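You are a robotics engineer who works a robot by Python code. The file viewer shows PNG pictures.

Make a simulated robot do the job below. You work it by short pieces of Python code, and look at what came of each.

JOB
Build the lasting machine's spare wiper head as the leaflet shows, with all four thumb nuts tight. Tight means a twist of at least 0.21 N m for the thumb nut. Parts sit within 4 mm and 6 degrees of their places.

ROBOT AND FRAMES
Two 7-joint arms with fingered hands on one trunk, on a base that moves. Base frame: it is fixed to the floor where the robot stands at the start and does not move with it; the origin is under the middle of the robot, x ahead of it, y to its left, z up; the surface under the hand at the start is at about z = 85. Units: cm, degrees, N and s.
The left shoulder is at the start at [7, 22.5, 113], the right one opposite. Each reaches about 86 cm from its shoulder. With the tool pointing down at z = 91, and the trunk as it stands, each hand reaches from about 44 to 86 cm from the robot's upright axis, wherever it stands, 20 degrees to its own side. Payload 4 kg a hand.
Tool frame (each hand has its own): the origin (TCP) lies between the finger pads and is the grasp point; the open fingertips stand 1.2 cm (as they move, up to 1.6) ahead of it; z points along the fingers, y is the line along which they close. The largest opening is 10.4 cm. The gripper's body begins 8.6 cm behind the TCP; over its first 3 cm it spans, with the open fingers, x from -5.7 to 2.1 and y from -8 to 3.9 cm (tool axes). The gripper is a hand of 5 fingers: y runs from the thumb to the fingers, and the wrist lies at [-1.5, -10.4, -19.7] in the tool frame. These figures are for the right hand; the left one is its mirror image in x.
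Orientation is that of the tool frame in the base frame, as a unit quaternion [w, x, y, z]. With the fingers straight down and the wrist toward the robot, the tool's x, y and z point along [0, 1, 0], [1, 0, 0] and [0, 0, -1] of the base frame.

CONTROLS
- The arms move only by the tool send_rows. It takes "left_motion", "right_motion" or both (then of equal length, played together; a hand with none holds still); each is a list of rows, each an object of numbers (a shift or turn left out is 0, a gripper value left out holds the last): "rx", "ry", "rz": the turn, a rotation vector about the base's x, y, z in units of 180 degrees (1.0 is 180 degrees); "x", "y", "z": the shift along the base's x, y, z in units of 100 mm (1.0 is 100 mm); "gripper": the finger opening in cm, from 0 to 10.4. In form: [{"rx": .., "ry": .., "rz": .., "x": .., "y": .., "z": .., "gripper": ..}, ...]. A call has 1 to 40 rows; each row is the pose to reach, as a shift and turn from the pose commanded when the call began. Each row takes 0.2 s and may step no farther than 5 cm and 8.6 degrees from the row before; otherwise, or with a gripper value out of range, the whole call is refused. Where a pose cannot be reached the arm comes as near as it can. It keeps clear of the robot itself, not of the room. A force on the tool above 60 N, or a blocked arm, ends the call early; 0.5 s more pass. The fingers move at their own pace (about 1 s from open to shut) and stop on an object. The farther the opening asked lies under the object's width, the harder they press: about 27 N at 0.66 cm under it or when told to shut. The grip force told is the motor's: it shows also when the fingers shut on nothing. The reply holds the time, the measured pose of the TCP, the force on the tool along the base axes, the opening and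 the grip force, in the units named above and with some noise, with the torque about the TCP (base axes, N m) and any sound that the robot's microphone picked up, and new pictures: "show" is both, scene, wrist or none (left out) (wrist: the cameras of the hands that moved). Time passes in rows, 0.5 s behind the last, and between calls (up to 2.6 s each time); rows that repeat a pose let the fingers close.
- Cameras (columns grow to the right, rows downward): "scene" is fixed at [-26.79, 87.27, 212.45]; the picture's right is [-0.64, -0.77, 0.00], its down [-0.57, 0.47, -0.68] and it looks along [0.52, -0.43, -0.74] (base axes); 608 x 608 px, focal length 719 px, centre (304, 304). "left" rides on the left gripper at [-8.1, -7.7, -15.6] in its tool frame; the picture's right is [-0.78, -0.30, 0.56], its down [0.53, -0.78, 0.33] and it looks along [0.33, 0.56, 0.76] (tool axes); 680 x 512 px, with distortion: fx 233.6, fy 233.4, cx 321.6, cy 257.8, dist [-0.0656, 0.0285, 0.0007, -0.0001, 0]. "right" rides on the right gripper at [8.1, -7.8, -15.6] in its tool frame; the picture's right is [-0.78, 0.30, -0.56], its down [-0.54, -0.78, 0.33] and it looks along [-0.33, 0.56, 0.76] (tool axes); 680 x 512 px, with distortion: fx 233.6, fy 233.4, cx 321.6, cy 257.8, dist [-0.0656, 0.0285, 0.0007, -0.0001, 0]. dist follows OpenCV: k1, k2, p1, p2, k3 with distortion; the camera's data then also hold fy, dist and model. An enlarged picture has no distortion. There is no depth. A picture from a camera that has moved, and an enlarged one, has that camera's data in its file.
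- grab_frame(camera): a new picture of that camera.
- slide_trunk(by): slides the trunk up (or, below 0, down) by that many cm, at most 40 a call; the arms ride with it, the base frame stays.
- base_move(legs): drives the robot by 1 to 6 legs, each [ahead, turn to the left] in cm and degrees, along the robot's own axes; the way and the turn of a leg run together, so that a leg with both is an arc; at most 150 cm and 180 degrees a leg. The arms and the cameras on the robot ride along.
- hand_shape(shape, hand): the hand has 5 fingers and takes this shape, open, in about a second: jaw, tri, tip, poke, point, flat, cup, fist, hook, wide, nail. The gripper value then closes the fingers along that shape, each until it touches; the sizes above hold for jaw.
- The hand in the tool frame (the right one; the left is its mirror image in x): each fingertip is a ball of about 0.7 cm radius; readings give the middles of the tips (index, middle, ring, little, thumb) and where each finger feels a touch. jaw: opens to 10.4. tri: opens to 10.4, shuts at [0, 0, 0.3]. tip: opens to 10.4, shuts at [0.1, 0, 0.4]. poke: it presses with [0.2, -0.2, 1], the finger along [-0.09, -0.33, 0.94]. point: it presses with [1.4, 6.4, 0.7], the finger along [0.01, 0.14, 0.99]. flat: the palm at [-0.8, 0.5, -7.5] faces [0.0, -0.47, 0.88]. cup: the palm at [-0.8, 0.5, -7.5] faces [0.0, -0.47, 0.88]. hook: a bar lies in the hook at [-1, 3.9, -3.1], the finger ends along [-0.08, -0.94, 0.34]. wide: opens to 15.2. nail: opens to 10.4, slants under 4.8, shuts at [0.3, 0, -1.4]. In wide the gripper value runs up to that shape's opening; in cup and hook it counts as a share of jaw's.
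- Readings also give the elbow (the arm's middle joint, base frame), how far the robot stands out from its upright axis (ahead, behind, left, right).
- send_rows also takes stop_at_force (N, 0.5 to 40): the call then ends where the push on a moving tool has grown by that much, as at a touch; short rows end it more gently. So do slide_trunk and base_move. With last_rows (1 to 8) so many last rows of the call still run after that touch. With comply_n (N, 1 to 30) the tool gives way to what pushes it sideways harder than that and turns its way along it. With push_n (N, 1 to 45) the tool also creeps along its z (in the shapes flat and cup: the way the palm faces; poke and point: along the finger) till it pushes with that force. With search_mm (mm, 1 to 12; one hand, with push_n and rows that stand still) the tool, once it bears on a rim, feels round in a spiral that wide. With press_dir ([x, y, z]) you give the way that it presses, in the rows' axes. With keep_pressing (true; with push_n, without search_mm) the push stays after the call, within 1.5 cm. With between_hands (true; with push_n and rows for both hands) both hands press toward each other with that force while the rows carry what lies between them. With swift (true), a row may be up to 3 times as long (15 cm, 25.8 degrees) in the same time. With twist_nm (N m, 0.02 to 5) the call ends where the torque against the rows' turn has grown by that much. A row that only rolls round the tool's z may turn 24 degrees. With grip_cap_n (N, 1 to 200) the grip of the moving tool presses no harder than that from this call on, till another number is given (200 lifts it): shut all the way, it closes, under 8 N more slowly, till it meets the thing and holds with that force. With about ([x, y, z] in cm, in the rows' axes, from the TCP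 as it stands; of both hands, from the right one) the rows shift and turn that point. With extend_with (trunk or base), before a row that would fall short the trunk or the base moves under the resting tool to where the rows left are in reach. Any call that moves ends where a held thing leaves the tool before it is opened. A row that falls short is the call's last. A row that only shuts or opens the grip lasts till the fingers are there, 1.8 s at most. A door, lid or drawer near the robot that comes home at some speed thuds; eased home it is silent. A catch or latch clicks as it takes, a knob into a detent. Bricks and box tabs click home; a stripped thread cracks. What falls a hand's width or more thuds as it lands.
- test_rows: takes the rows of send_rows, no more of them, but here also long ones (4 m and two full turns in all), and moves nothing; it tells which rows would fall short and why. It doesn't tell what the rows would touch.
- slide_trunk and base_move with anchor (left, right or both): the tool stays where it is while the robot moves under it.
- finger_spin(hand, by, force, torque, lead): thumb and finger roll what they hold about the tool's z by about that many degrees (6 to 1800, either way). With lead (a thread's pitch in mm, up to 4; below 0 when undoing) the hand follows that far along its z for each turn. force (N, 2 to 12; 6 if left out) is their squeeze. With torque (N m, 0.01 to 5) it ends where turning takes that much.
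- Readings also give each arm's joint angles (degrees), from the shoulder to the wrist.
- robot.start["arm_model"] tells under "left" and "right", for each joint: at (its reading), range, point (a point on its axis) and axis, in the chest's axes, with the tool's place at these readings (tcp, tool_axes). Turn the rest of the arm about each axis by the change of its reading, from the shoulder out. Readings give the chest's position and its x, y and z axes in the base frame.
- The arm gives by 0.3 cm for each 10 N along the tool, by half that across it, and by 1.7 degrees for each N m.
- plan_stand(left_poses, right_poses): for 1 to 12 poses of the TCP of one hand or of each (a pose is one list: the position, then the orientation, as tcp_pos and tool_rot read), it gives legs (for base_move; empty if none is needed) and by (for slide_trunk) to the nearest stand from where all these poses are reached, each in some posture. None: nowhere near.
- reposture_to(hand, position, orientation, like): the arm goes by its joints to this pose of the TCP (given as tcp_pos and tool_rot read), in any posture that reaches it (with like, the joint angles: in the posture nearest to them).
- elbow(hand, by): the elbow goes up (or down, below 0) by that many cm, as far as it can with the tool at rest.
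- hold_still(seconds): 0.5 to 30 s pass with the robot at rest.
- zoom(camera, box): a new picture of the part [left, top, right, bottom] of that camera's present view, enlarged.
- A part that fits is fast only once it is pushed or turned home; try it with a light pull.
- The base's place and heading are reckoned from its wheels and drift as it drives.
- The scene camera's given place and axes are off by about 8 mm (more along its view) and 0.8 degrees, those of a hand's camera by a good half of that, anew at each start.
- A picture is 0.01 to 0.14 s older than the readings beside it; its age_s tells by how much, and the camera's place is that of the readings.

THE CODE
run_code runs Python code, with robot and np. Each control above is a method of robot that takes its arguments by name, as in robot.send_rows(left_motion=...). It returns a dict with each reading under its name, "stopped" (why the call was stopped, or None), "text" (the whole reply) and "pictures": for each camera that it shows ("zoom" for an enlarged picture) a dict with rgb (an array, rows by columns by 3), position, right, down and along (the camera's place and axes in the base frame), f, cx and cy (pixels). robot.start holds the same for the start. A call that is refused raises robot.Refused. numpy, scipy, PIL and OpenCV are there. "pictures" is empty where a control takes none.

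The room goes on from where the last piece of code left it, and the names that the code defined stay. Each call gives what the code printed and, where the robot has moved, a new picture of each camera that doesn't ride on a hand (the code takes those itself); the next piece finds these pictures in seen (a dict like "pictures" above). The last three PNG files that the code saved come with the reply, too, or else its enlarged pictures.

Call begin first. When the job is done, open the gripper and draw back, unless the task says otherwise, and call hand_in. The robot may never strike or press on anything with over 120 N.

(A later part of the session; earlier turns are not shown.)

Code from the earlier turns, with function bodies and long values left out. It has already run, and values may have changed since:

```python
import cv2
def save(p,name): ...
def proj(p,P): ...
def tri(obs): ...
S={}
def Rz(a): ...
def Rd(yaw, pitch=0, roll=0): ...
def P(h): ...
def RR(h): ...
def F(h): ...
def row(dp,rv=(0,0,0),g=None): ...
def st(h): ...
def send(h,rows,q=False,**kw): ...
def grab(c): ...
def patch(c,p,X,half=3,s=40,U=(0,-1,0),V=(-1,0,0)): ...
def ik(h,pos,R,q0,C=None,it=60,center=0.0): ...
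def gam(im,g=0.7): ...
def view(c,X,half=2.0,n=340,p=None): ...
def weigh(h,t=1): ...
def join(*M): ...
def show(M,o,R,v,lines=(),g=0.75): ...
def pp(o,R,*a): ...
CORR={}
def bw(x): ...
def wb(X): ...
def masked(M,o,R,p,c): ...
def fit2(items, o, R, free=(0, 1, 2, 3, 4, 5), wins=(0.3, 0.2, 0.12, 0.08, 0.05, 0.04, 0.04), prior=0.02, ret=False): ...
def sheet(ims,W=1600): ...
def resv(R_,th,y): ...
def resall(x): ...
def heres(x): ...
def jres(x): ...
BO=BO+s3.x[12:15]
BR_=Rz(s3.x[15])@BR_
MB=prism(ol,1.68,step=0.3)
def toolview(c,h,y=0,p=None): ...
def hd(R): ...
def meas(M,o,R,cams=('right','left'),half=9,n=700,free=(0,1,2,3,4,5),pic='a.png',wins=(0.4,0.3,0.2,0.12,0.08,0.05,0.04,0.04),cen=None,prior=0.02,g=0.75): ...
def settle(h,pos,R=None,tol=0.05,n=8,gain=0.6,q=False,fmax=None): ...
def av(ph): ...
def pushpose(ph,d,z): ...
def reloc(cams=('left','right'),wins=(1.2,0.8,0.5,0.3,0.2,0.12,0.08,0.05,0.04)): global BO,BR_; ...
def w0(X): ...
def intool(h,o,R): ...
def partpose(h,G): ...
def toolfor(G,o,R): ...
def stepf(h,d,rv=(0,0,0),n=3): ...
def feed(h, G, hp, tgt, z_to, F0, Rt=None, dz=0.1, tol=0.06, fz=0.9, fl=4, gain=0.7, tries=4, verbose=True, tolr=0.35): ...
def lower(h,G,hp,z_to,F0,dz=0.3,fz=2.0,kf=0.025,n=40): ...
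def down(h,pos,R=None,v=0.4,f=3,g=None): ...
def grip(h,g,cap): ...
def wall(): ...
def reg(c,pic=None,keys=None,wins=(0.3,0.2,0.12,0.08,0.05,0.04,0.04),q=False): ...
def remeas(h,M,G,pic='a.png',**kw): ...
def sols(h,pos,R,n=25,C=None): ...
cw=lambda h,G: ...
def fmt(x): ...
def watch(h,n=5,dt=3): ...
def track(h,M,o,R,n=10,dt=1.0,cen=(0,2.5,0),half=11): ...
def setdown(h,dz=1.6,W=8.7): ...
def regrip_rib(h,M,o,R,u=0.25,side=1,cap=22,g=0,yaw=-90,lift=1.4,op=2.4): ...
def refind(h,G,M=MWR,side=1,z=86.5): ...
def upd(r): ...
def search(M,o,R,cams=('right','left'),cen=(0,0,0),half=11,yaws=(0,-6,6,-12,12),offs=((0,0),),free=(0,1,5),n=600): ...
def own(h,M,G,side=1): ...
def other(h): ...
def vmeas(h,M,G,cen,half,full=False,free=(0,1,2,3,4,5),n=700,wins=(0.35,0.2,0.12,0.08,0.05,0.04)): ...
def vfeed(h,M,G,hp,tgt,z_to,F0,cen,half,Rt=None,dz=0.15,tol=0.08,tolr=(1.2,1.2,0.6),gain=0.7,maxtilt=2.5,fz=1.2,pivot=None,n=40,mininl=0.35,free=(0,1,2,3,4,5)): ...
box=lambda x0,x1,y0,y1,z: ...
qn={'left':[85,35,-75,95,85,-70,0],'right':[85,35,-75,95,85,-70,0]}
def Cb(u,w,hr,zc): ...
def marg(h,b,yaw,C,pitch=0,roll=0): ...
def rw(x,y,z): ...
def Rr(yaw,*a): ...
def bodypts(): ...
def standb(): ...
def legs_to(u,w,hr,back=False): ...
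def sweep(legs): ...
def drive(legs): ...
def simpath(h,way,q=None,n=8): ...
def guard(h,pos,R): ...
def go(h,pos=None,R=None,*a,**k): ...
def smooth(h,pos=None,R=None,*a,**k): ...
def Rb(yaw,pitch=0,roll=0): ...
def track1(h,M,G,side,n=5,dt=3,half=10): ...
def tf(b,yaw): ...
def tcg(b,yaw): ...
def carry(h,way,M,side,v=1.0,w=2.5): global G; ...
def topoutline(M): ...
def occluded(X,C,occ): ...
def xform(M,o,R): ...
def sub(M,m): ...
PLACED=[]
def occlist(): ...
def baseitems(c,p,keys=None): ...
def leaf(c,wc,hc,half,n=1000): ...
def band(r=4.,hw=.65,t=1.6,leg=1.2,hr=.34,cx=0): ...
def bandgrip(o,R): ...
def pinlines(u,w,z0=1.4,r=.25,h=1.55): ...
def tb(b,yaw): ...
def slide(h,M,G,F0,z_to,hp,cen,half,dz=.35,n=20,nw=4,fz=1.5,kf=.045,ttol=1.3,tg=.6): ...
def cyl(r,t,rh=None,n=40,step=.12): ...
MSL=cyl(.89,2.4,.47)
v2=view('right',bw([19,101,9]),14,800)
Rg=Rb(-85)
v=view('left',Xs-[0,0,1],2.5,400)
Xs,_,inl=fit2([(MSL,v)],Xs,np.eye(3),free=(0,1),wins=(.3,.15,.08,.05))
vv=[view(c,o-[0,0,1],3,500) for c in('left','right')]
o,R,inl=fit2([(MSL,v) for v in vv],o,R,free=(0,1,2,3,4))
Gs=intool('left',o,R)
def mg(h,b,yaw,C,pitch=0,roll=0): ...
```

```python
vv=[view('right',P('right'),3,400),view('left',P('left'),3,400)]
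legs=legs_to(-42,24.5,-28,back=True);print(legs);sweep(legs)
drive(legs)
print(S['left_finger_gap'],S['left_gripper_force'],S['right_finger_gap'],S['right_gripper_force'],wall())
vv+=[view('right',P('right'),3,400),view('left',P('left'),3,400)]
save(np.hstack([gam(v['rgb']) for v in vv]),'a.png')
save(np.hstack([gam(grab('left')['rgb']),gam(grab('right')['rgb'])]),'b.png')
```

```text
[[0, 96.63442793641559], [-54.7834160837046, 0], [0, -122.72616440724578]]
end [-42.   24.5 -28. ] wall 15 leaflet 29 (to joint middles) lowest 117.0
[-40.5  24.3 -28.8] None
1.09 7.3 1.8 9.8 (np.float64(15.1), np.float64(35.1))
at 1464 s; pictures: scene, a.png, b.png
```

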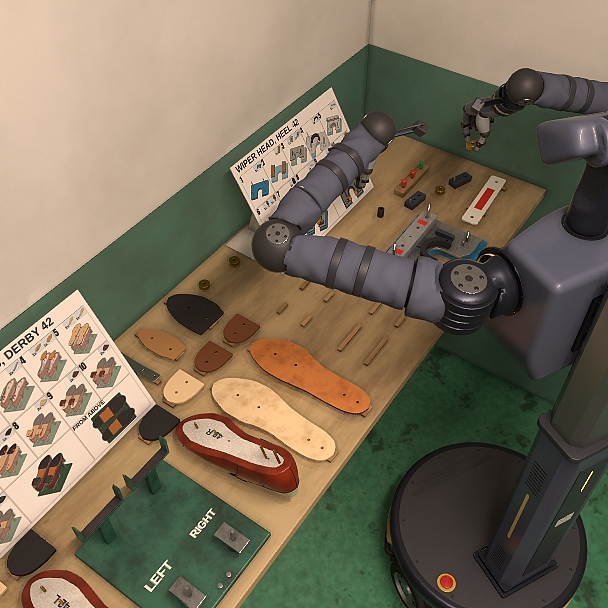

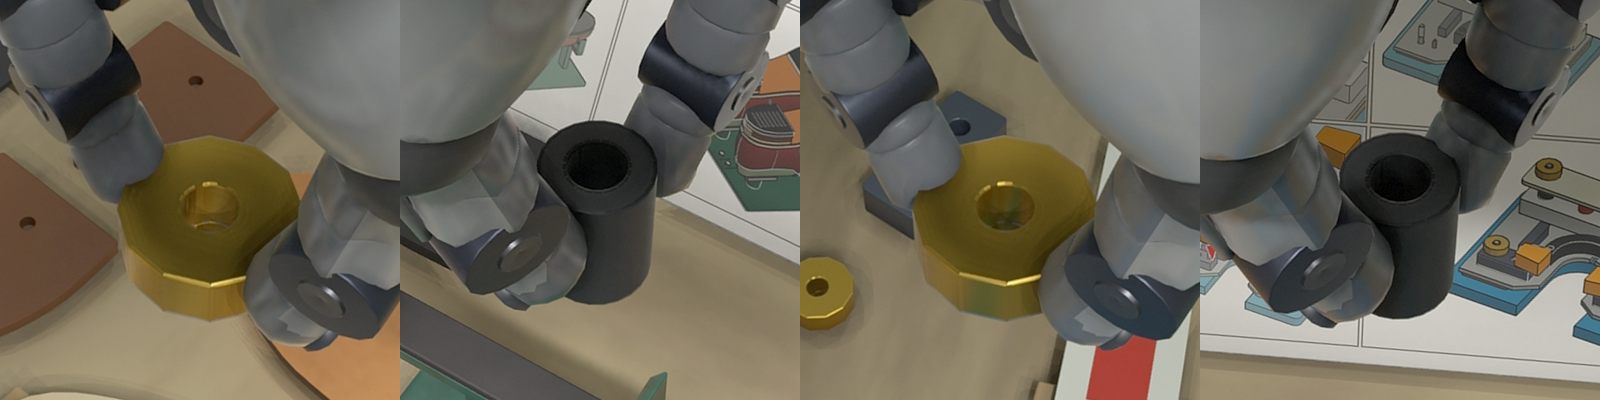

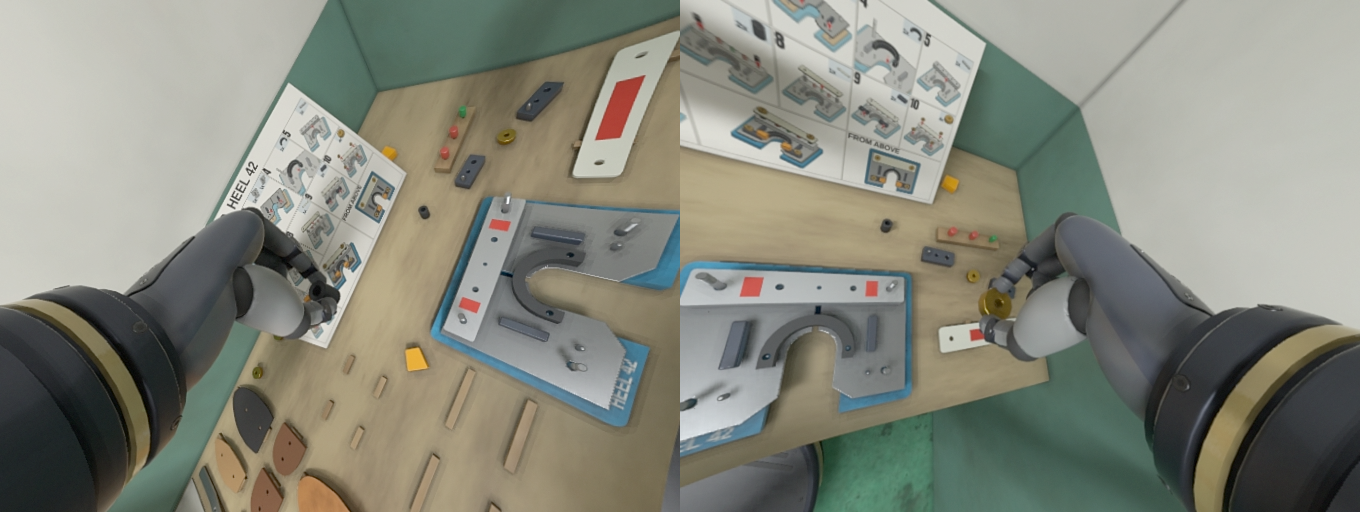

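```python
def reloc2(cams=('left','right'),rng_=2):
    global BO,BR_
    best=[]
    for c in cams:
        CORR.pop(c,None);p=grab(c);v=view(c,bw([0,0,1]),19,700,p)
        M=join(MB,*[xform(M,o,R) for n,M,o,R,zs,use in PLACED]);M=masked(M,BO,BR_,p,c);M=sub(M,~occluded(BO+M[0]@BR_.T,p['position'],occlist()))
        M=sub(M,np.arange(len(M[0]))%2==0)
        r=max([fit2([(M,v)],BO+[dx,dy,0],BR_@Rz(a),free=(0,1,5),wins=(.8,.5,.3,.15,.08)) for dx in(-rng_,0,rng_) for dy in(-rng_,0,rng_) for a in(0,)],key=lambda x:x[2])
        print(c,end=' ');pp(wb(r[0]),BR_.T@r[1],round(r[2],2));best.append(r)
    r=max(best,key=lambda x:x[2]);BO=np.r_[r[0][:2],BO[2]];BR_=Rz(hd(r[1]))
    reloc(cams,wins=(.4,.25,.12,.08,.05,.04));print(standb().round(1),wall())
reloc2(rng_=1.5)
reg('left',pic='a.png')
```

```text
left o [-1.02  0.22  0.  ] yaw -0.19 tilt [0. 0.] 0.33
right o [-0.85  0.53  0.  ] yaw -0.15 tilt [0. 0.] 0.46
reloc left o [-0.21 -0.29  0.08] yaw 0.06 tilt [0. 0.] 0.72 8
reloc right o [-0.06 -0.03  0.  ] yaw -0.03 tilt [0. 0.] 0.69 7
BO [ 52.72 -19.79  87.16] 15.77
[-39.6  23.9 -28.7] (np.float64(14.6), np.float64(34.7))
reg left o [-0.08 -0.13  0.08] yaw 0.06 tilt [0. 0.] 0.71
at 1464 s; pictures: a.png
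```

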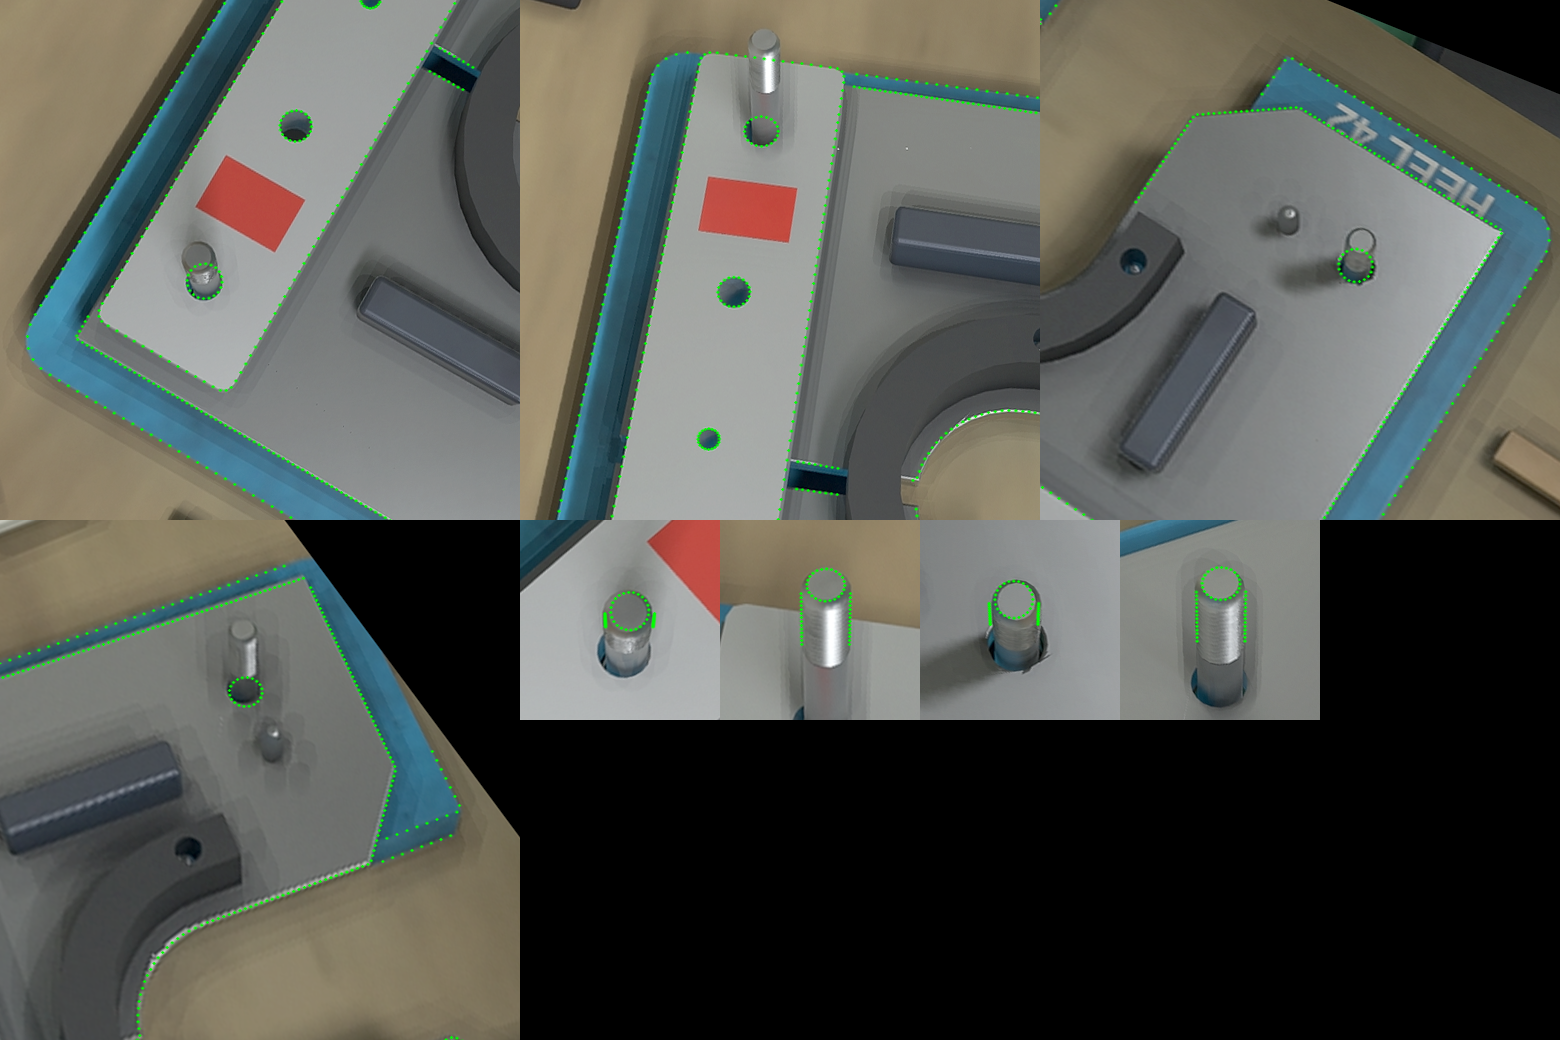

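```python
o,R=partpose('left',Gs);v=view('left',o-[0,0,1],2.5,500);o,R,inl=fit2([(MSL,v)],o,R,free=(0,1,3,4));pp(wb(o),BR_.T@R,inl);Gs=intool('left',o,R)
Rg=Rb(-30)
smooth('left',bw([18,12,12]),Rg,v=2,w=4,q=True)
smooth('left',bw([18,12,1.2]),Rg,v=1.5,q=True)
def touchdown(h,dz=.15,n=14,f=.8):
    F0=np.array(upd(robot.hold_still(seconds=.6))[h+'_mean force'])
    for i in range(n):
        ff=stepf(h,[0,0,-dz],n=3)-F0
        if ff[2]>f: break
    print('touch after',i+1,ff.round(1),wb(P(h)).round(2))
touchdown('left')
Xs2=partpose('left',Gs)[0]
send('left',[row([0,0,0],g=3.0)]*3,q=True)
down('left',P('left')+[0,0,2.5],v=.6)
v=view('left',Xs2-[0,0,1],2.5,500);Xs2,_,inl=fit2([(MSL,v)],np.r_[Xs2[:2],bw([0,0,.42])[2]],np.eye(3),free=(0,1));print(wb(Xs2),inl);SL2=wb(Xs2)
save(show(MSL,Xs2,np.eye(3),v,g=.6),'a.png')
```

```text
o [14.15 13.03 26.46] yaw 29.86 tilt [ 2.31 -0.68] 0.8717948717948718
touch after 10 [0.1 0.4 1.9] [18.   12.11 -0.17]
L t1480 p [66.82 -3.28 89.32] yaw -14.4 z [-0.001  0.002 -1.   ] F [-0.1, -1.1, -0.5] T [0.01, 0.0, -0.02] gap 2.95 gf 0.2 stop: None
[17.99523366 12.12737785  0.42      ] 0.935064935064935
at 1480 s; pictures: scene, a.png
```

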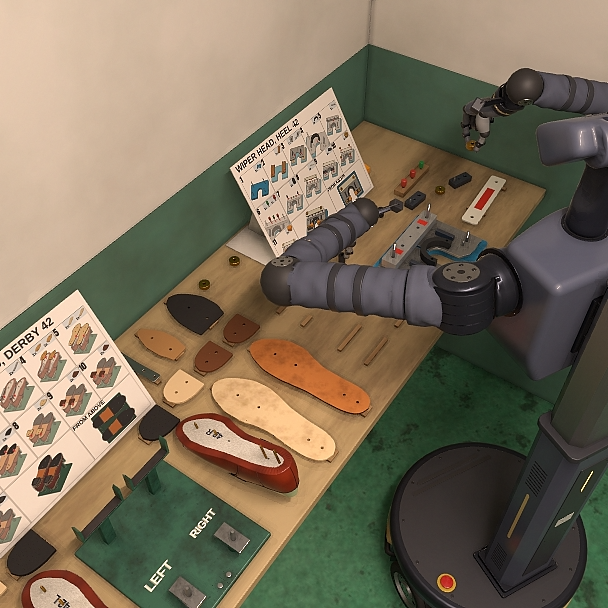

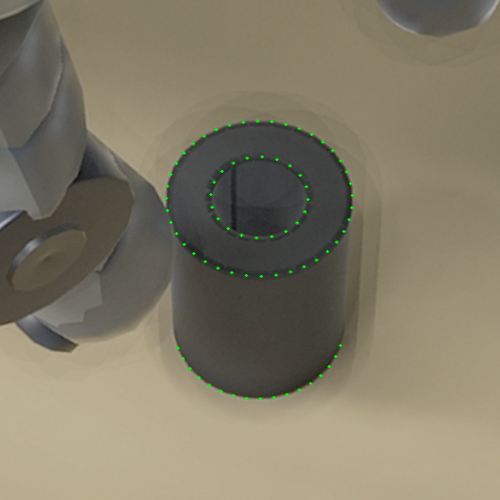

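```python
go('left',bw([18,13,12]),fine=False)
go('left',bw([14,22,8]),Rb(-70,12),fine=False)
smooth('right',bw([16,-2,22]),Rb(-10),v=2,w=4,q=True)
p=grab('left');print(wb(p['position']),proj(p,P('right')))
v=view('left',P('right')-[0,0,.7],2.6,700);v0=view('right',P('right')-[0,0,.7],2.6,700);save(np.hstack([gam(v['rgb'],.6),gam(v0['rgb'])]),'a.png');save(p,'l.png')
```

```text
L t1481 p [66.46 -2.47 99.09] yaw -14.1 z [ 0.  0. -1.] F [-0.4, -0.2, -0.5] T [-0.02, 0.0, 0.03] gap 2.95 gf 0.1 stop: None
L t1483 p [60.22  5.33 95.2 ] yaw -54.0 z [ 0.124 -0.171 -0.977] F [0.3, 1.3, 0.2] T [-0.01, 0.0, 0.02] gap 2.95 gf 0.0 stop: None
[ 2.16718927 30.30714863 22.02682412] [255.10881592  48.44395078]
at 1486 s; pictures: scene, a.png, l.png
```

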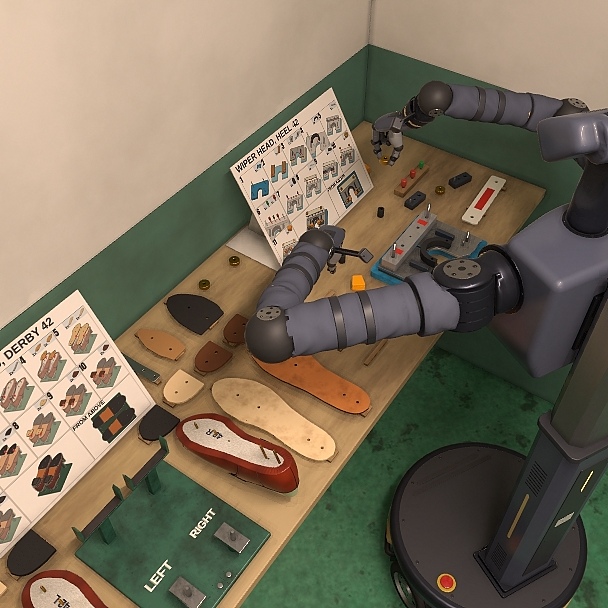

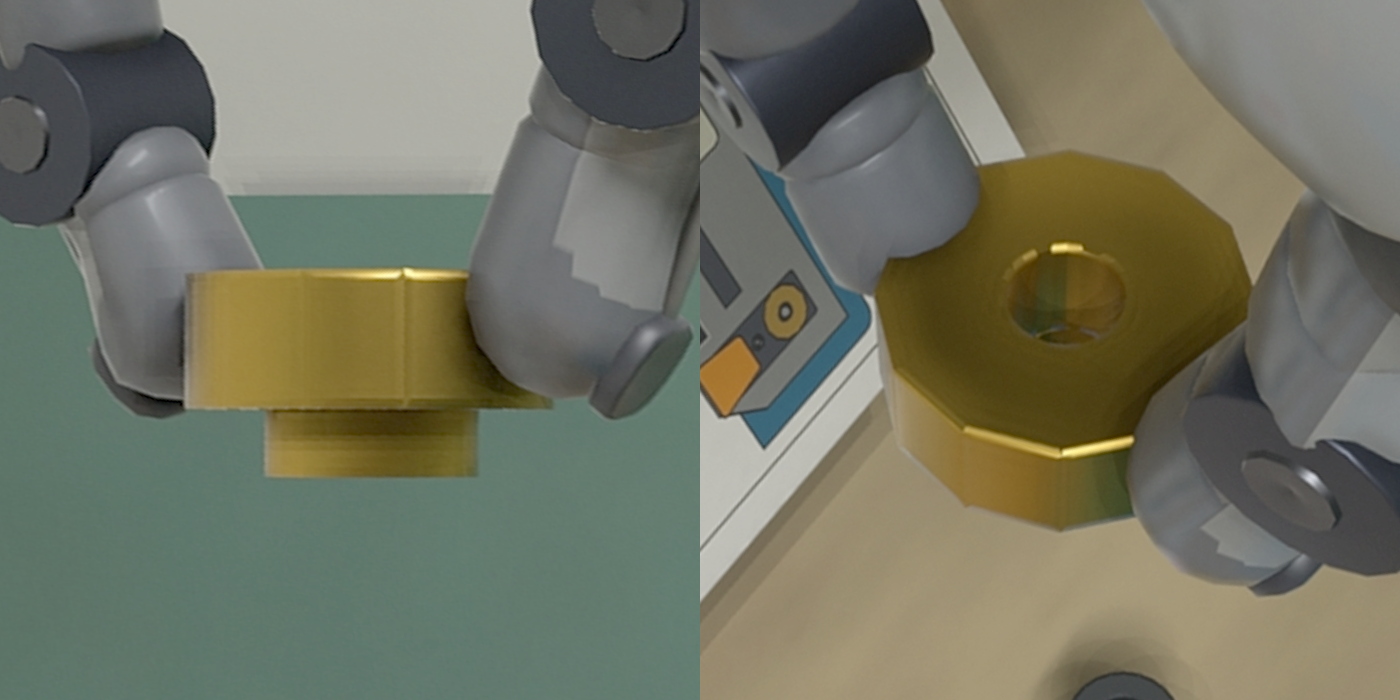

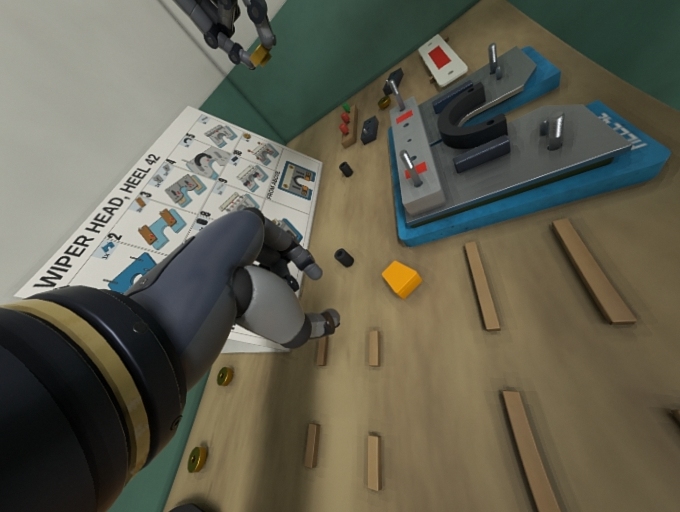

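```python
MN=cyl(1.35,1.03,.42)
go('left',bw([10,26,14]),Rb(-60),fine=False)
smooth('right',bw([17.5,1,10]),Rb(-10),v=2,q=True)
smooth('right',bw([17.5,1,.3]),Rb(-10),v=1.5,q=True)
touchdown('right')
X=P('right').copy()
send('right',[row([0,0,0],g=3.8)]*3,q=True)
down('right',P('right')+[0,0,2.5],v=.6)
v=view('right',X,2.5,500);X,_,inl=fit2([(MN,v)],np.r_[X[:2],bw([0,0,-.42])[2]],np.eye(3),free=(0,1));print(wb(X),inl);NUT={'A':wb(X)}
go('right',bw([17,0,12]),fine=False)
go('right',bw([17,-22,10]),Rb(-15),g=2.8,fine=False);print(wall())
reg('left')
vA=view('right',bw([19.5,-26,1]),8,800);vA2=view('right',bw([12,-26,-1]),12,800)
save(np.hstack([gam(vA['rgb']),gam(vA2['rgb'])]),'a.png')
```

```text
L t1488 p [ 55.35   8.08 101.22] yaw -44.7 z [ 0.002  0.001 -1.   ] F [-0.2, -0.8, 0.5] T [-0.01, -0.01, 0.02] gap 2.95 gf 0.0 stop: None
touch after 6 [ 0.4 -0.   2.7] [17.44  0.88 -0.55]
R t1500 p [ 69.43 -14.26  89.08] yaw 5.9 z [ 0.  0. -1.] F [0.1, -0.9, -0.3] T [0.02, 0.01, 0.01] gap 3.79 gf 0.0 stop: None
[17.24411569  0.91989223 -0.42      ] 0.7922077922077922
R t1501 p [ 68.81 -15.13  98.97] yaw 5.8 z [ 0.001 -0.001 -1.   ] F [0.3, 0.1, 0.0] T [0.0, -0.01, -0.01] gap 3.79 gf 0.0 stop: None
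R t1503 p [ 75.2  -36.33  97.31] yaw 0.9 z [-0.004  0.004 -1.   ] F [0.1, 0.9, 0.2] T [-0.01, -0.01, 0.01] gap 2.65 gf 0.1 stop: None
(np.float64(19.5), np.float64(23.6))
reg left o [-0.08 -0.11 -0.17] yaw -0.07 tilt [0. 0.] 0.74
at 1503 s; pictures: scene, a.png
```

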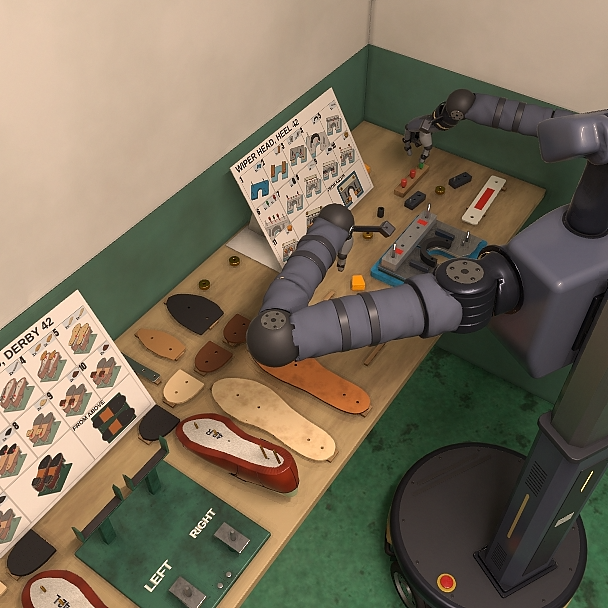

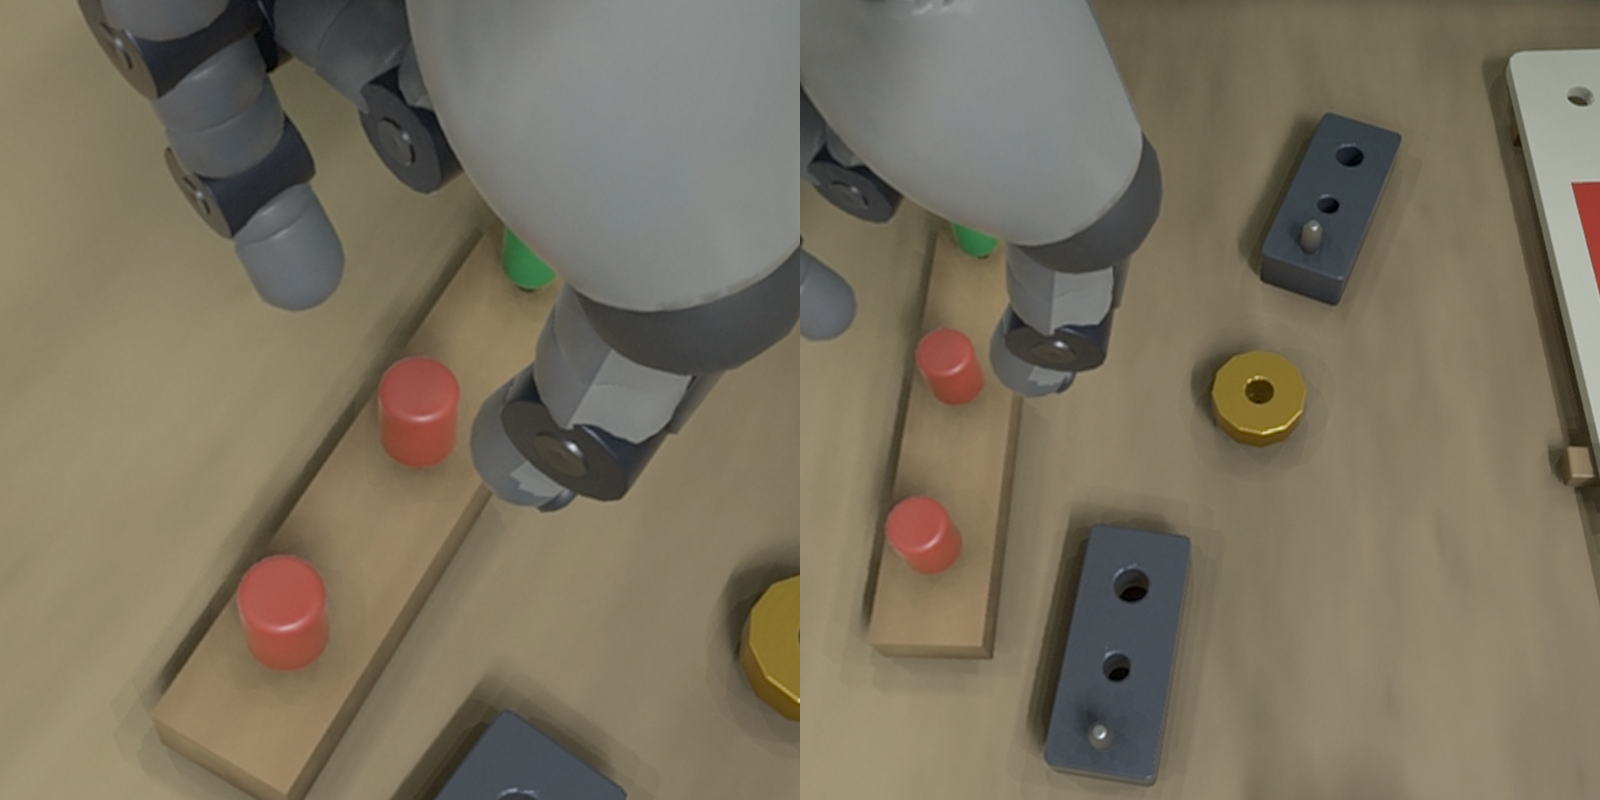

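```python
go('right',bw([17,-30,11]),Rb(-5),fine=False);print(wall())
go('left',bw([16,-1,12]),Rb(-75),fine=False)
reg('left');reg('right')
vA=view('right',bw([19.5,-26,1]),7,800);vB=view('left',bw([19.5,-26,1]),7,800)
save(np.hstack([gam(vA['rgb']),gam(vB['rgb'])]),'a.png')
```

```text
R t1505 p [ 77.06 -43.96  98.2 ] yaw 10.5 z [ 0.007  0.005 -1.   ] F [0.4, -0.1, -1.2] T [-0.02, 0.02, -0.04] gap 2.65 gf 0.1 stop: None
(np.float64(19.3), np.float64(14.0))
L t1507 p [ 68.42 -16.47  99.16] yaw -58.9 z [-0.001  0.002 -1.   ] F [0.5, -1.1, -0.1] T [-0.01, 0.04, -0.03] gap 2.95 gf 0.1 stop: None
reg left o [-0.15 -0.06  0.08] yaw -0.00 tilt [0. 0.] 0.76
reg right o [ 0.09  0.22 -0.8 ] yaw 0.35 tilt [0. 0.] 1.0
at 1507 s; pictures: scene, a.png
```

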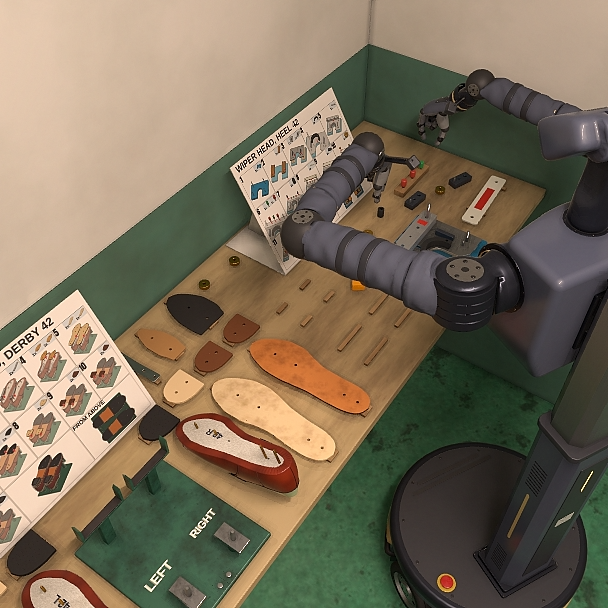

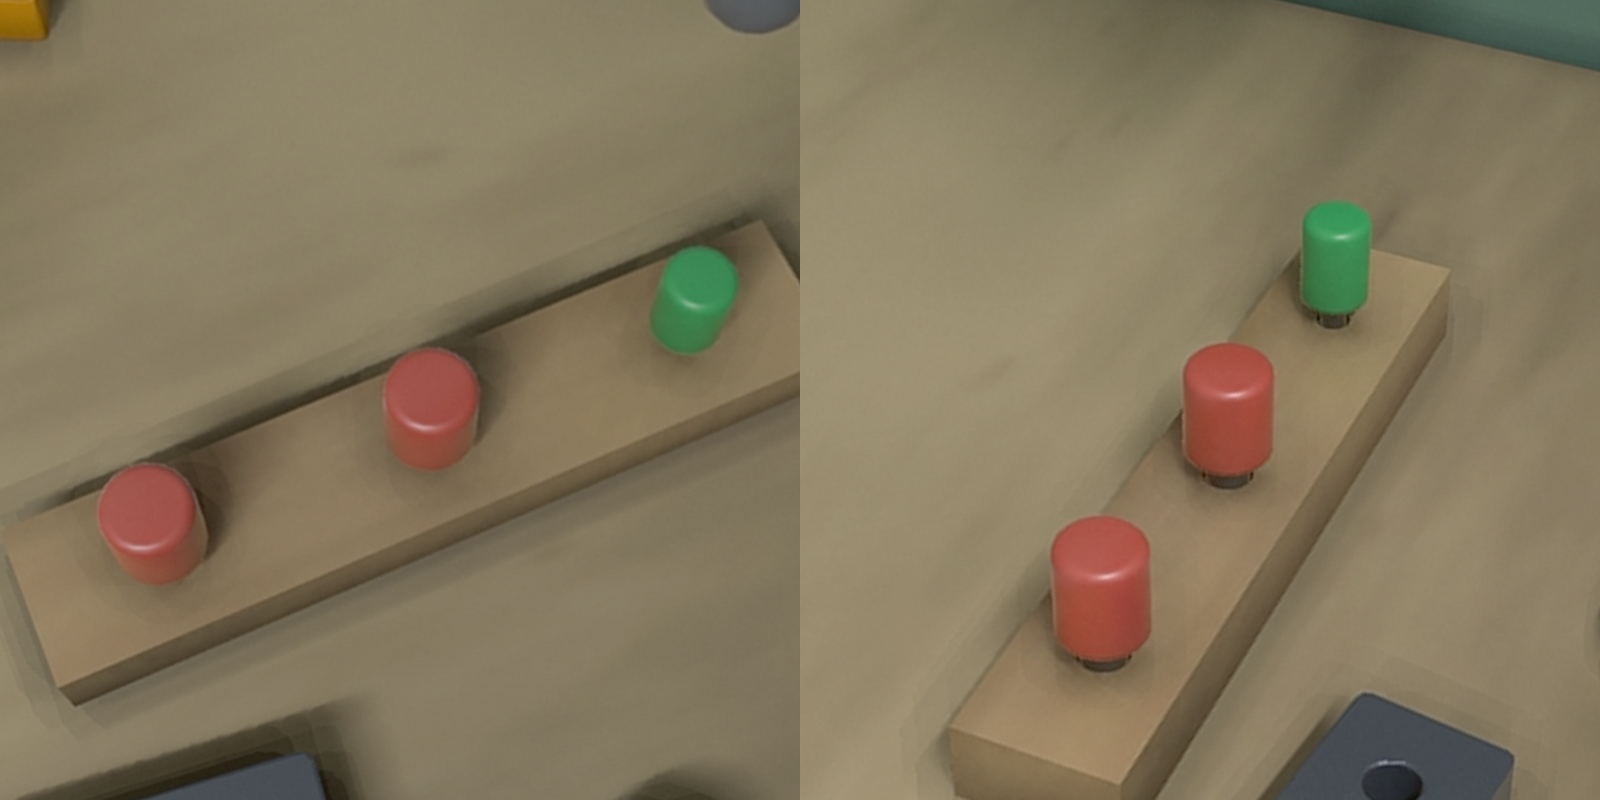

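```python
def reg(c,pic=None,keys=None,wins=(0.3,0.2,0.12,0.08,0.05,0.04,0.04),q=False,lim=.45):
    CORR.pop(c,None);p=grab(c);it=baseitems(c,p,keys)
    try: o,R,inl,ob=fit2(it,BO,BR_,free=(0,1,2,5),wins=wins,ret=True)
    except Exception as e: print('reg',c,'no view');return p
    n=sum(len(x[1]) for x in ob)
    bad=n<150 or np.abs(wb(o)).max()>lim
    if not q or bad: print('reg',c,'n',n,'IGNORED' if bad else '',end=' ');pp(wb(o),BR_.T@R,round(inl,2))
    if pic: save(sheet([show(M,o,R,v) for M,v in it],1560),pic)
    A_=BR_@R.T;CORR[c]=(np.eye(3),np.zeros(3)) if bad else (A_,BO-A_@o);return grab(c)
reg('right');CORR.pop('right',None);CORR.pop('left',None)
vA=view('right',bw([19.5,-26,1]),7,800);vB=view('left',bw([19.5,-26,1]),7,800)
save(np.hstack([gam(vA['rgb']),gam(vB['rgb'])]),'a.png')
```

```text
reg right n 17 IGNORED o [ 0.12  0.22 -0.74] yaw 0.22 tilt [0. 0.] 1.0
at 1507 s; pictures: a.png
```

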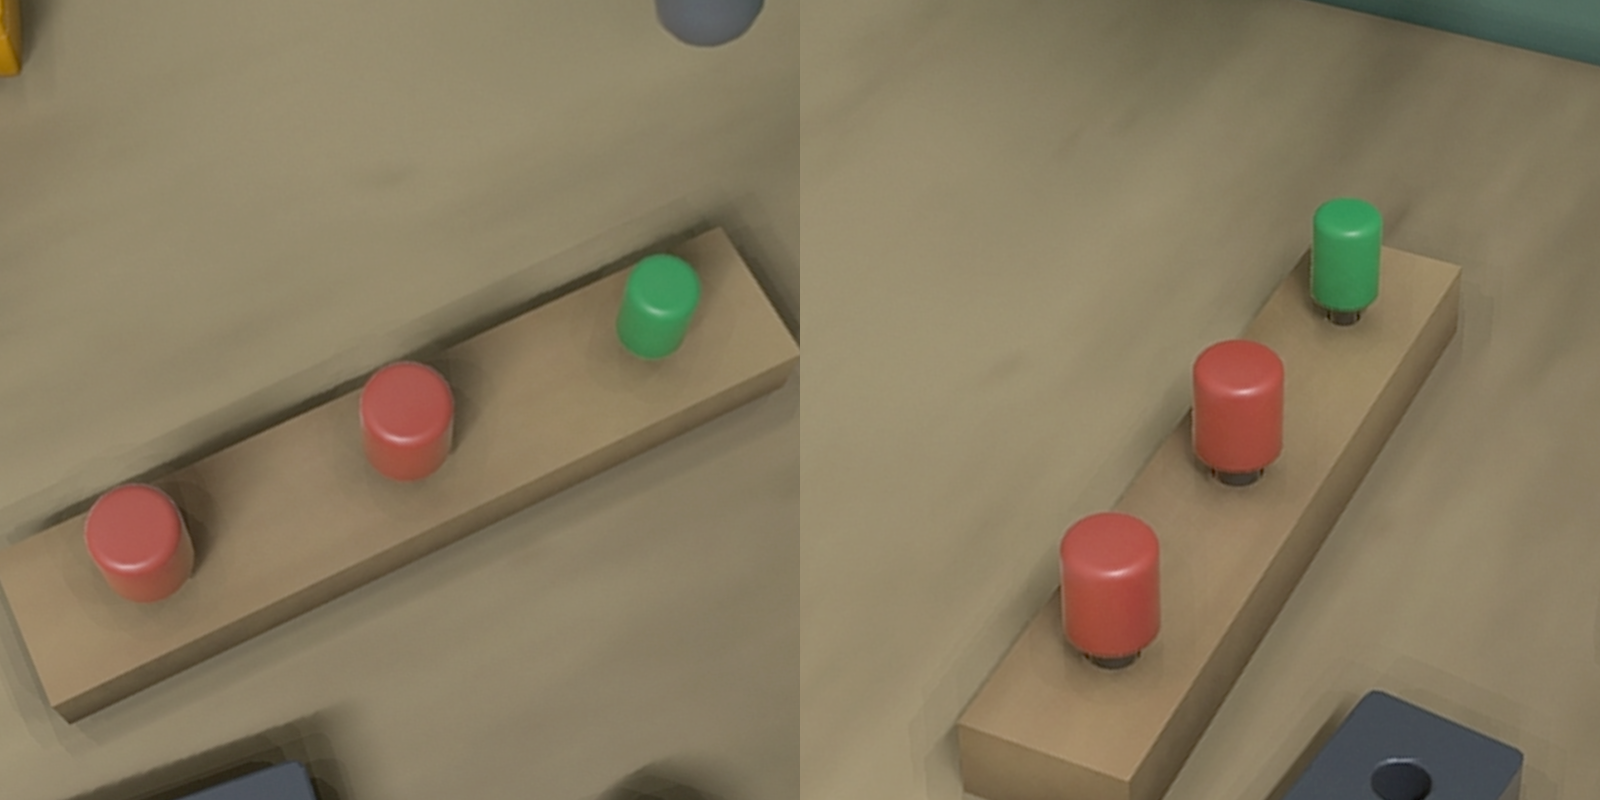

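```python
def barrel(C,r,zt,zb,ft=.2,fb=.2,top=True,bot=True,step=.06):
    # silhouette of an upright rounded cylinder, seen from C (object frame)
    d=C-np.array([0,0,(zt+zb)/2]);ph=np.arctan2(d[1],d[0]);tE=d[2]/np.hypot(*d[:2]);E=[]
    def add(pts):
        pts=np.array(pts);tg=np.gradient(pts,axis=0);tg/=np.linalg.norm(tg,axis=1)[:,None]+1e-9;E.append((pts,tg,0*pts))
    def ring(phis,f,z0):
        a=np.arctan(-np.cos(phis)/tE);rr=r-f+f*np.cos(a);return np.c_[rr*np.cos(ph+phis),rr*np.sin(ph+phis),z0+f*np.sin(a)]
    n=max(8,int(np.pi*r/step))
    if top: add(ring(np.linspace(np.pi/2,3*np.pi/2,n),ft,zt-ft))
    if bot: add(ring(np.linspace(-np.pi/2,np.pi/2,n),fb,zb+fb))
    for s in(-1,1):
        z=np.arange(zb+fb,zt-ft,step)
        if len(z)>2: add(np.c_[0*z+r*np.cos(ph+s*np.pi/2),0*z+r*np.sin(ph+s*np.pi/2),z])
    return tuple(np.concatenate(x) for x in zip(*E))
def fitrev(fm,vs,o,R=np.eye(3),free=(0,1,2),wins=(.3,.15,.08,.05,.03,.03),prior=.02):
    Ms=[fm(R.T@(v['position']-o)) for v in vs]
    o,R,inl=fit2(list(zip(Ms,vs)),o,R,free=free,wins=wins,prior=prior);return o,R,inl,Ms
PINS={}
for n,a,b in[('r1',(134,529),(310,541)),('r2',(407,404),(438,364)),('g',(664,287),(547,217))]:
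    X,e=tri([(vA,*a),(vB,*b)]);vs=[view(c,X-[0,0,1],2,300) for c in('right','left')]
    res=[]
    for r in((.7,.75,.8) if n!='g' else (.55,.6,.65)):
        for h_ in(1.8,1.9,2.0,2.1):
            o,R,inl,Ms=fitrev(lambda C:barrel(C,r,0,-h_),vs,X);res.append((inl,r,h_,o,Ms))
    res.sort(key=lambda x:-x[0]);print(n,wb(X).round(2),e,[(round(x[0],2),x[1],x[2]) for x in res[:4]],wb(res[0][3]).round(2))
    PINS[n]=(res[0][3],vs,res[0][4])
print('holder corner',wb(tri([(vA,54,704),(vB,331,779)])[0]))
save(sheet([show(M,PINS[n][0],np.eye(3),v) for n in PINS for M,v in zip(PINS[n][2],PINS[n][1])],1800),'a.png')
```

```text
r1 [ 18.89 -20.94   2.11] [np.float64(0.11), np.float64(0.11)] [(np.float64(0.77), 0.8, 1.9), (np.float64(0.71), 0.75, 2.0), (np.float64(0.67), 0.8, 2.1), (np.float64(0.67), 0.8, 1.8)] [ 18.81 -20.96   2.05]
r2 [ 18.84 -25.86   2.16] [np.float64(0.11), np.float64(0.11)] [(np.float64(0.74), 0.8, 1.9), (np.float64(0.74), 0.8, 2.1), (np.float64(0.72), 0.75, 2.0), (np.float64(0.72), 0.8, 2.0)] [ 18.71 -25.79   2.2 ]
g [ 18.79 -30.81   2.12] [np.float64(0.12), np.float64(0.12)] [(np.float64(0.71), 0.6, 1.9), (np.float64(0.69), 0.6, 2.0), (np.float64(0.65), 0.6, 2.1), (np.float64(0.64), 0.65, 1.9)] [ 18.49 -30.38   2.51]
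holder corner [ 17.45709051 -18.48732917  -0.25683569]
at 1507 s; pictures: a.png
```

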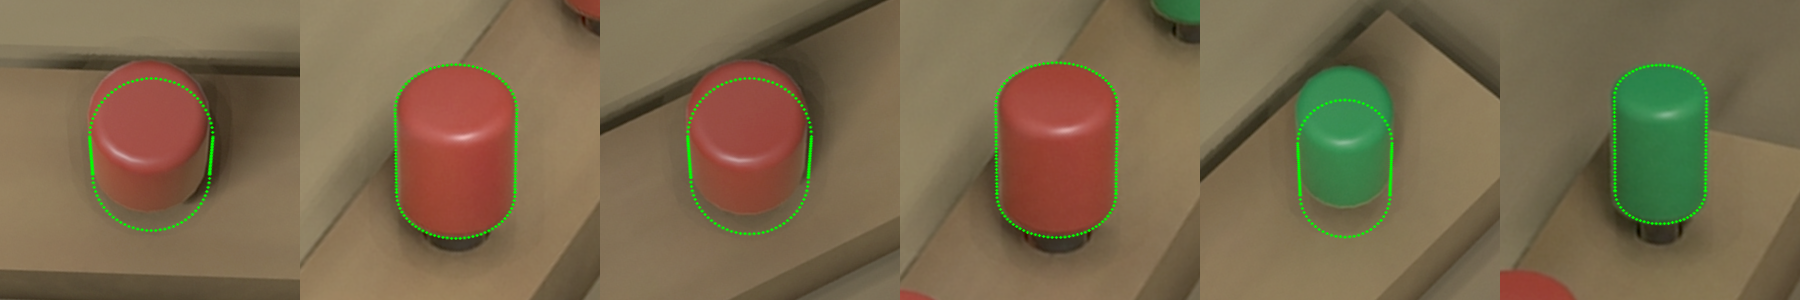

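```python
go('left',bw([14,22,8]),Rb(-70,12),fine=False)
ims=[]
for yaw in(24,95):
    go('right',bw([14,-3,20]),Rb(yaw),g=1.6,fine=False)
    p=grab('left');a=RR('right').T@(P('right')-p['position']);print(a/np.linalg.norm(a))
    U=RR('right')[:,1]*-1 if yaw==24 else RR('right')[:,0]
    Xc=P('right')+RR('right')@([0,0,-5] if yaw==24 else [0,2,-5])
    im,z=patch('left',p,Xc,8,48,U,RR('right')[:,2]);im=gam(im,.55)
    for k in range(-8,9):
        cv2.line(im,(0,384+48*k),(768,384+48*k),(0,255,255) if k==5 else (90,90,90),1);cv2.putText(im,str(k-5),(2,382+48*k),0,.45,(255,255,0),1)
        cv2.line(im,(384+48*k,0),(384+48*k,768),(0,255,255) if k==0 else (90,90,90),1);cv2.putText(im,str(-k if yaw==24 else k),(386+48*k,12),0,.45,(255,255,0),1)
    ims.append(im)
save(np.hstack(ims),'a.png');print(wall())
```

```text
L t1509 p [60.16  5.07 95.24] yaw -54.1 z [ 0.119 -0.168 -0.978] F [0.2, 0.3, 0.0] T [-0.04, 0.03, -0.01] gap 2.95 gf 0.1 stop: None
R t1512 p [ 67.18 -18.96 107.21] yaw 39.9 z [-0.002 -0.004 -1.   ] F [-0.7, 0.5, 0.0] T [0.02, 0.01, 0.0] gap 1.49 gf 0.0 stop: None
[-0.9952782  -0.07605369  0.06030867]
R t1515 p [ 66.87 -18.72 107.25] yaw 111.0 z [-0.001  0.006 -1.   ] F [-0.2, 0.2, -0.6] T [0.04, 0.0, 0.0] gap 1.49 gf 0.1 stop: None
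[-0.2487727  -0.96712721  0.05269815]
(np.float64(31.0), np.float64(31.3))
at 1515 s; pictures: scene, a.png
```

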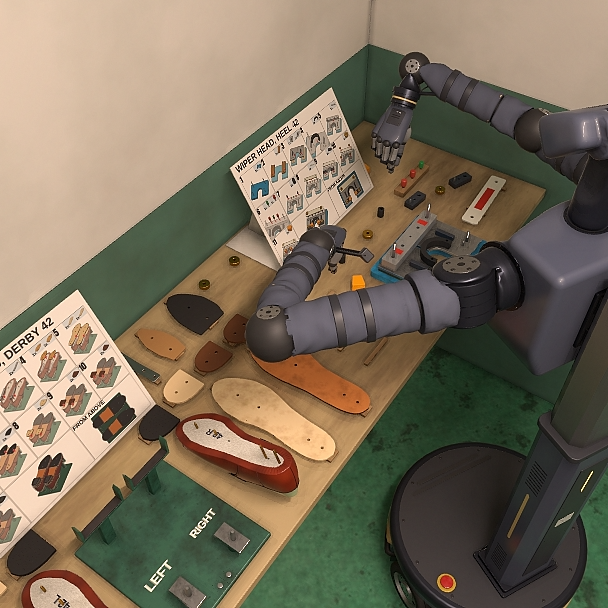

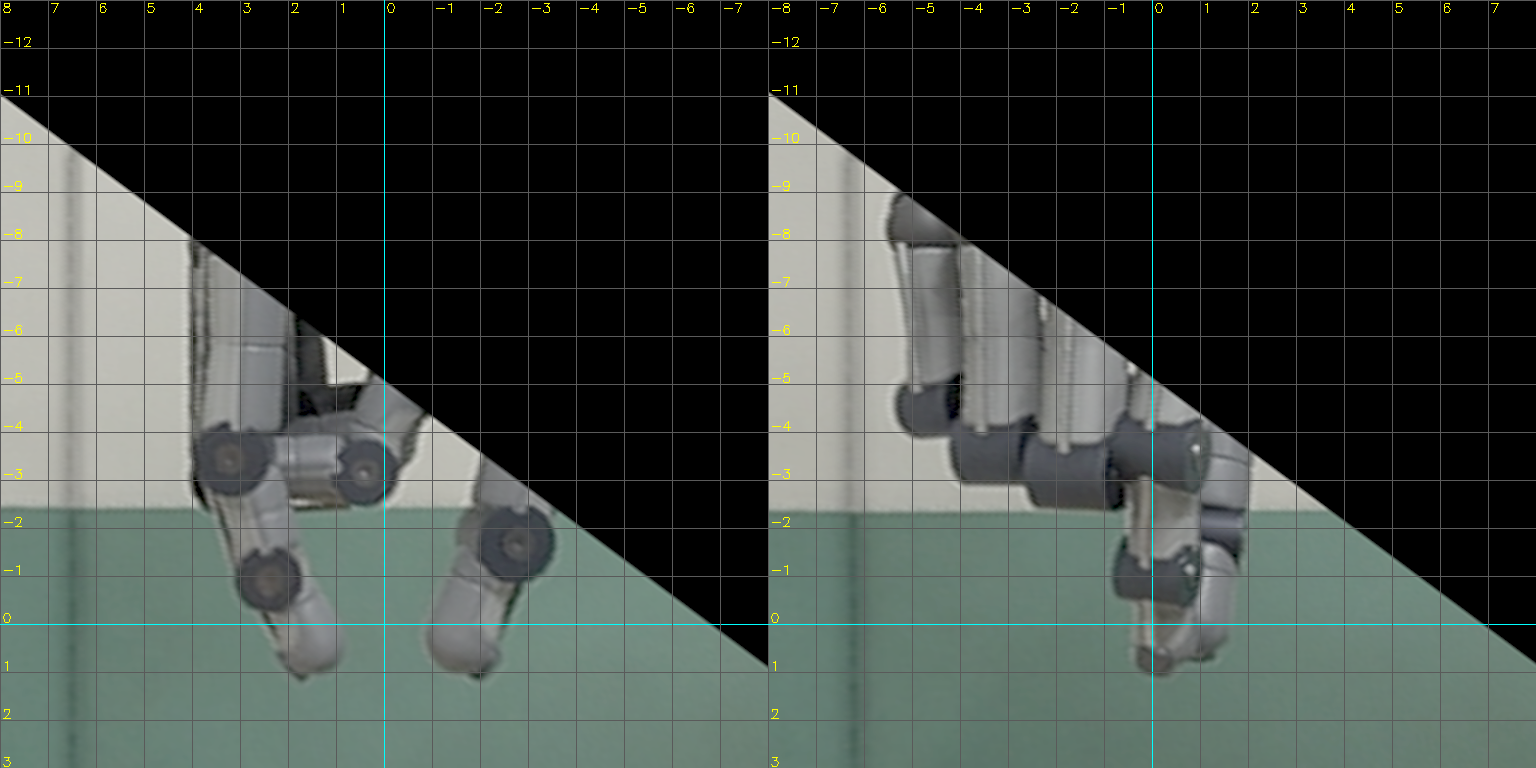

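```python
I3=np.eye(3)
fRED=lambda C:barrel(C,.78,0,-1.95);fGRN=lambda C:barrel(C,.6,0,-1.95)
def pickrev(h,X,fm,yaw,op,depth,cap,hover=1.7,lift=3.0,half=2.2,zc=-1,first=.6):
    Rg=Rb(yaw)
    down(h,X+[0,0,hover+1.5],Rg,v=1,g=op)
    def look(X,w0):
        v=view(h,X+[0,0,zc],half,400);o,R,inl,Ms=fitrev(fm,[v],X,free=(0,1),wins=(w0,.25,.12,.06,.04,.03));print('seen',wb(o).round(2),round(inl,2));return o,inl,show(Ms[0],o,R,v,g=.6)
    X,inl,im0=look(X,first)
    settle(h,X+[0,0,hover],Rg,tol=.07,n=5,gain=.8,q=True)
    X,inl,im1=look(X,.25)
    if inl<.45: save(np.hstack([im0,im1]),'a.png');raise RuntimeError('poor fit')
    down(h,X+[0,0,-depth],Rg,v=.3,f=2.5)
    settle(h,X+[0,0,-depth],Rg,tol=.06,n=4,gain=.8,q=True)
    send(h,[row([0,0,0],g=0)]*2,grip_cap_n=cap,q=True);print('shut',(RR(h).T@(P(h)-X)).round(2),S[h+'_gripper_force'],S[h+'_finger_gap'],F(h),fmt(S.get(h+'_touch')))
    G_=intool(h,X,I3)
    send(h,[row([0,0,0.25*i]) for i in range(1,int(lift/.25)+1)],q=True,stop_at_force=3)
    weigh(h,.6)
    v=view(h,partpose(h,G_)[0]+[0,0,zc*1.5],half*2,400);save(np.hstack([im0,im1,gam(v['rgb'],.6)]),'a.png');return G_
go('right',bw([17,-12,14]),Rb(20),fine=False)
go('right',bw([18.9,-21,8]),Rb(-10),g=2.8,fine=False)
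G=pickrev('right',bw([18.89,-20.94,2.1]),fRED,-10,2.8,.38,6)
```

```text
R t1517 p [ 72.48 -26.75 101.1 ] yaw 35.6 z [-0.    -0.004 -1.   ] F [0.3, 0.0, -0.2] T [0.03, -0.03, -0.01] gap 1.49 gf 0.1 stop: None
R t1519 p [ 76.52 -34.8   95.06] yaw 5.6 z [-0.007  0.007 -1.   ] F [0.1, 0.2, 0.5] T [0.01, -0.01, 0.0] gap 2.53 gf 0.1 stop: None
R t1520 p [ 76.61 -34.91  92.39] yaw 5.8 z [-0.001 -0.001 -1.   ] F [0.6, -0.4, -0.2] T [0.01, 0.02, -0.02] gap 2.53 gf 0.0 stop: None
seen [ 18.93 -20.88   2.1 ] 1.0
seen [ 19.05 -20.74   2.1 ] 0.91
R t1524 p [ 76.7  -34.43  88.9 ] yaw 5.8 z [-0.001 -0.001 -1.   ] F [-0.7, 0.9, 0.2] T [0.03, 0.04, -0.04] gap 2.53 gf 0.0 stop: None
shut [0.02 0.03 0.49] 5.9 0.92 [0.  0.  0.8] (-0.10 0.61 0.38) - - - (-0.20 -0.78 0.26)
mean F [-0.08, 0.26, -0.01] T [0.02, 0.01, 0.01] gap 0.57 touch [[-0.04, 0.76, 0.51], None, None, None, [-0.16, -0.82, 0.35]]
at 1531 s; pictures: scene, a.png
```

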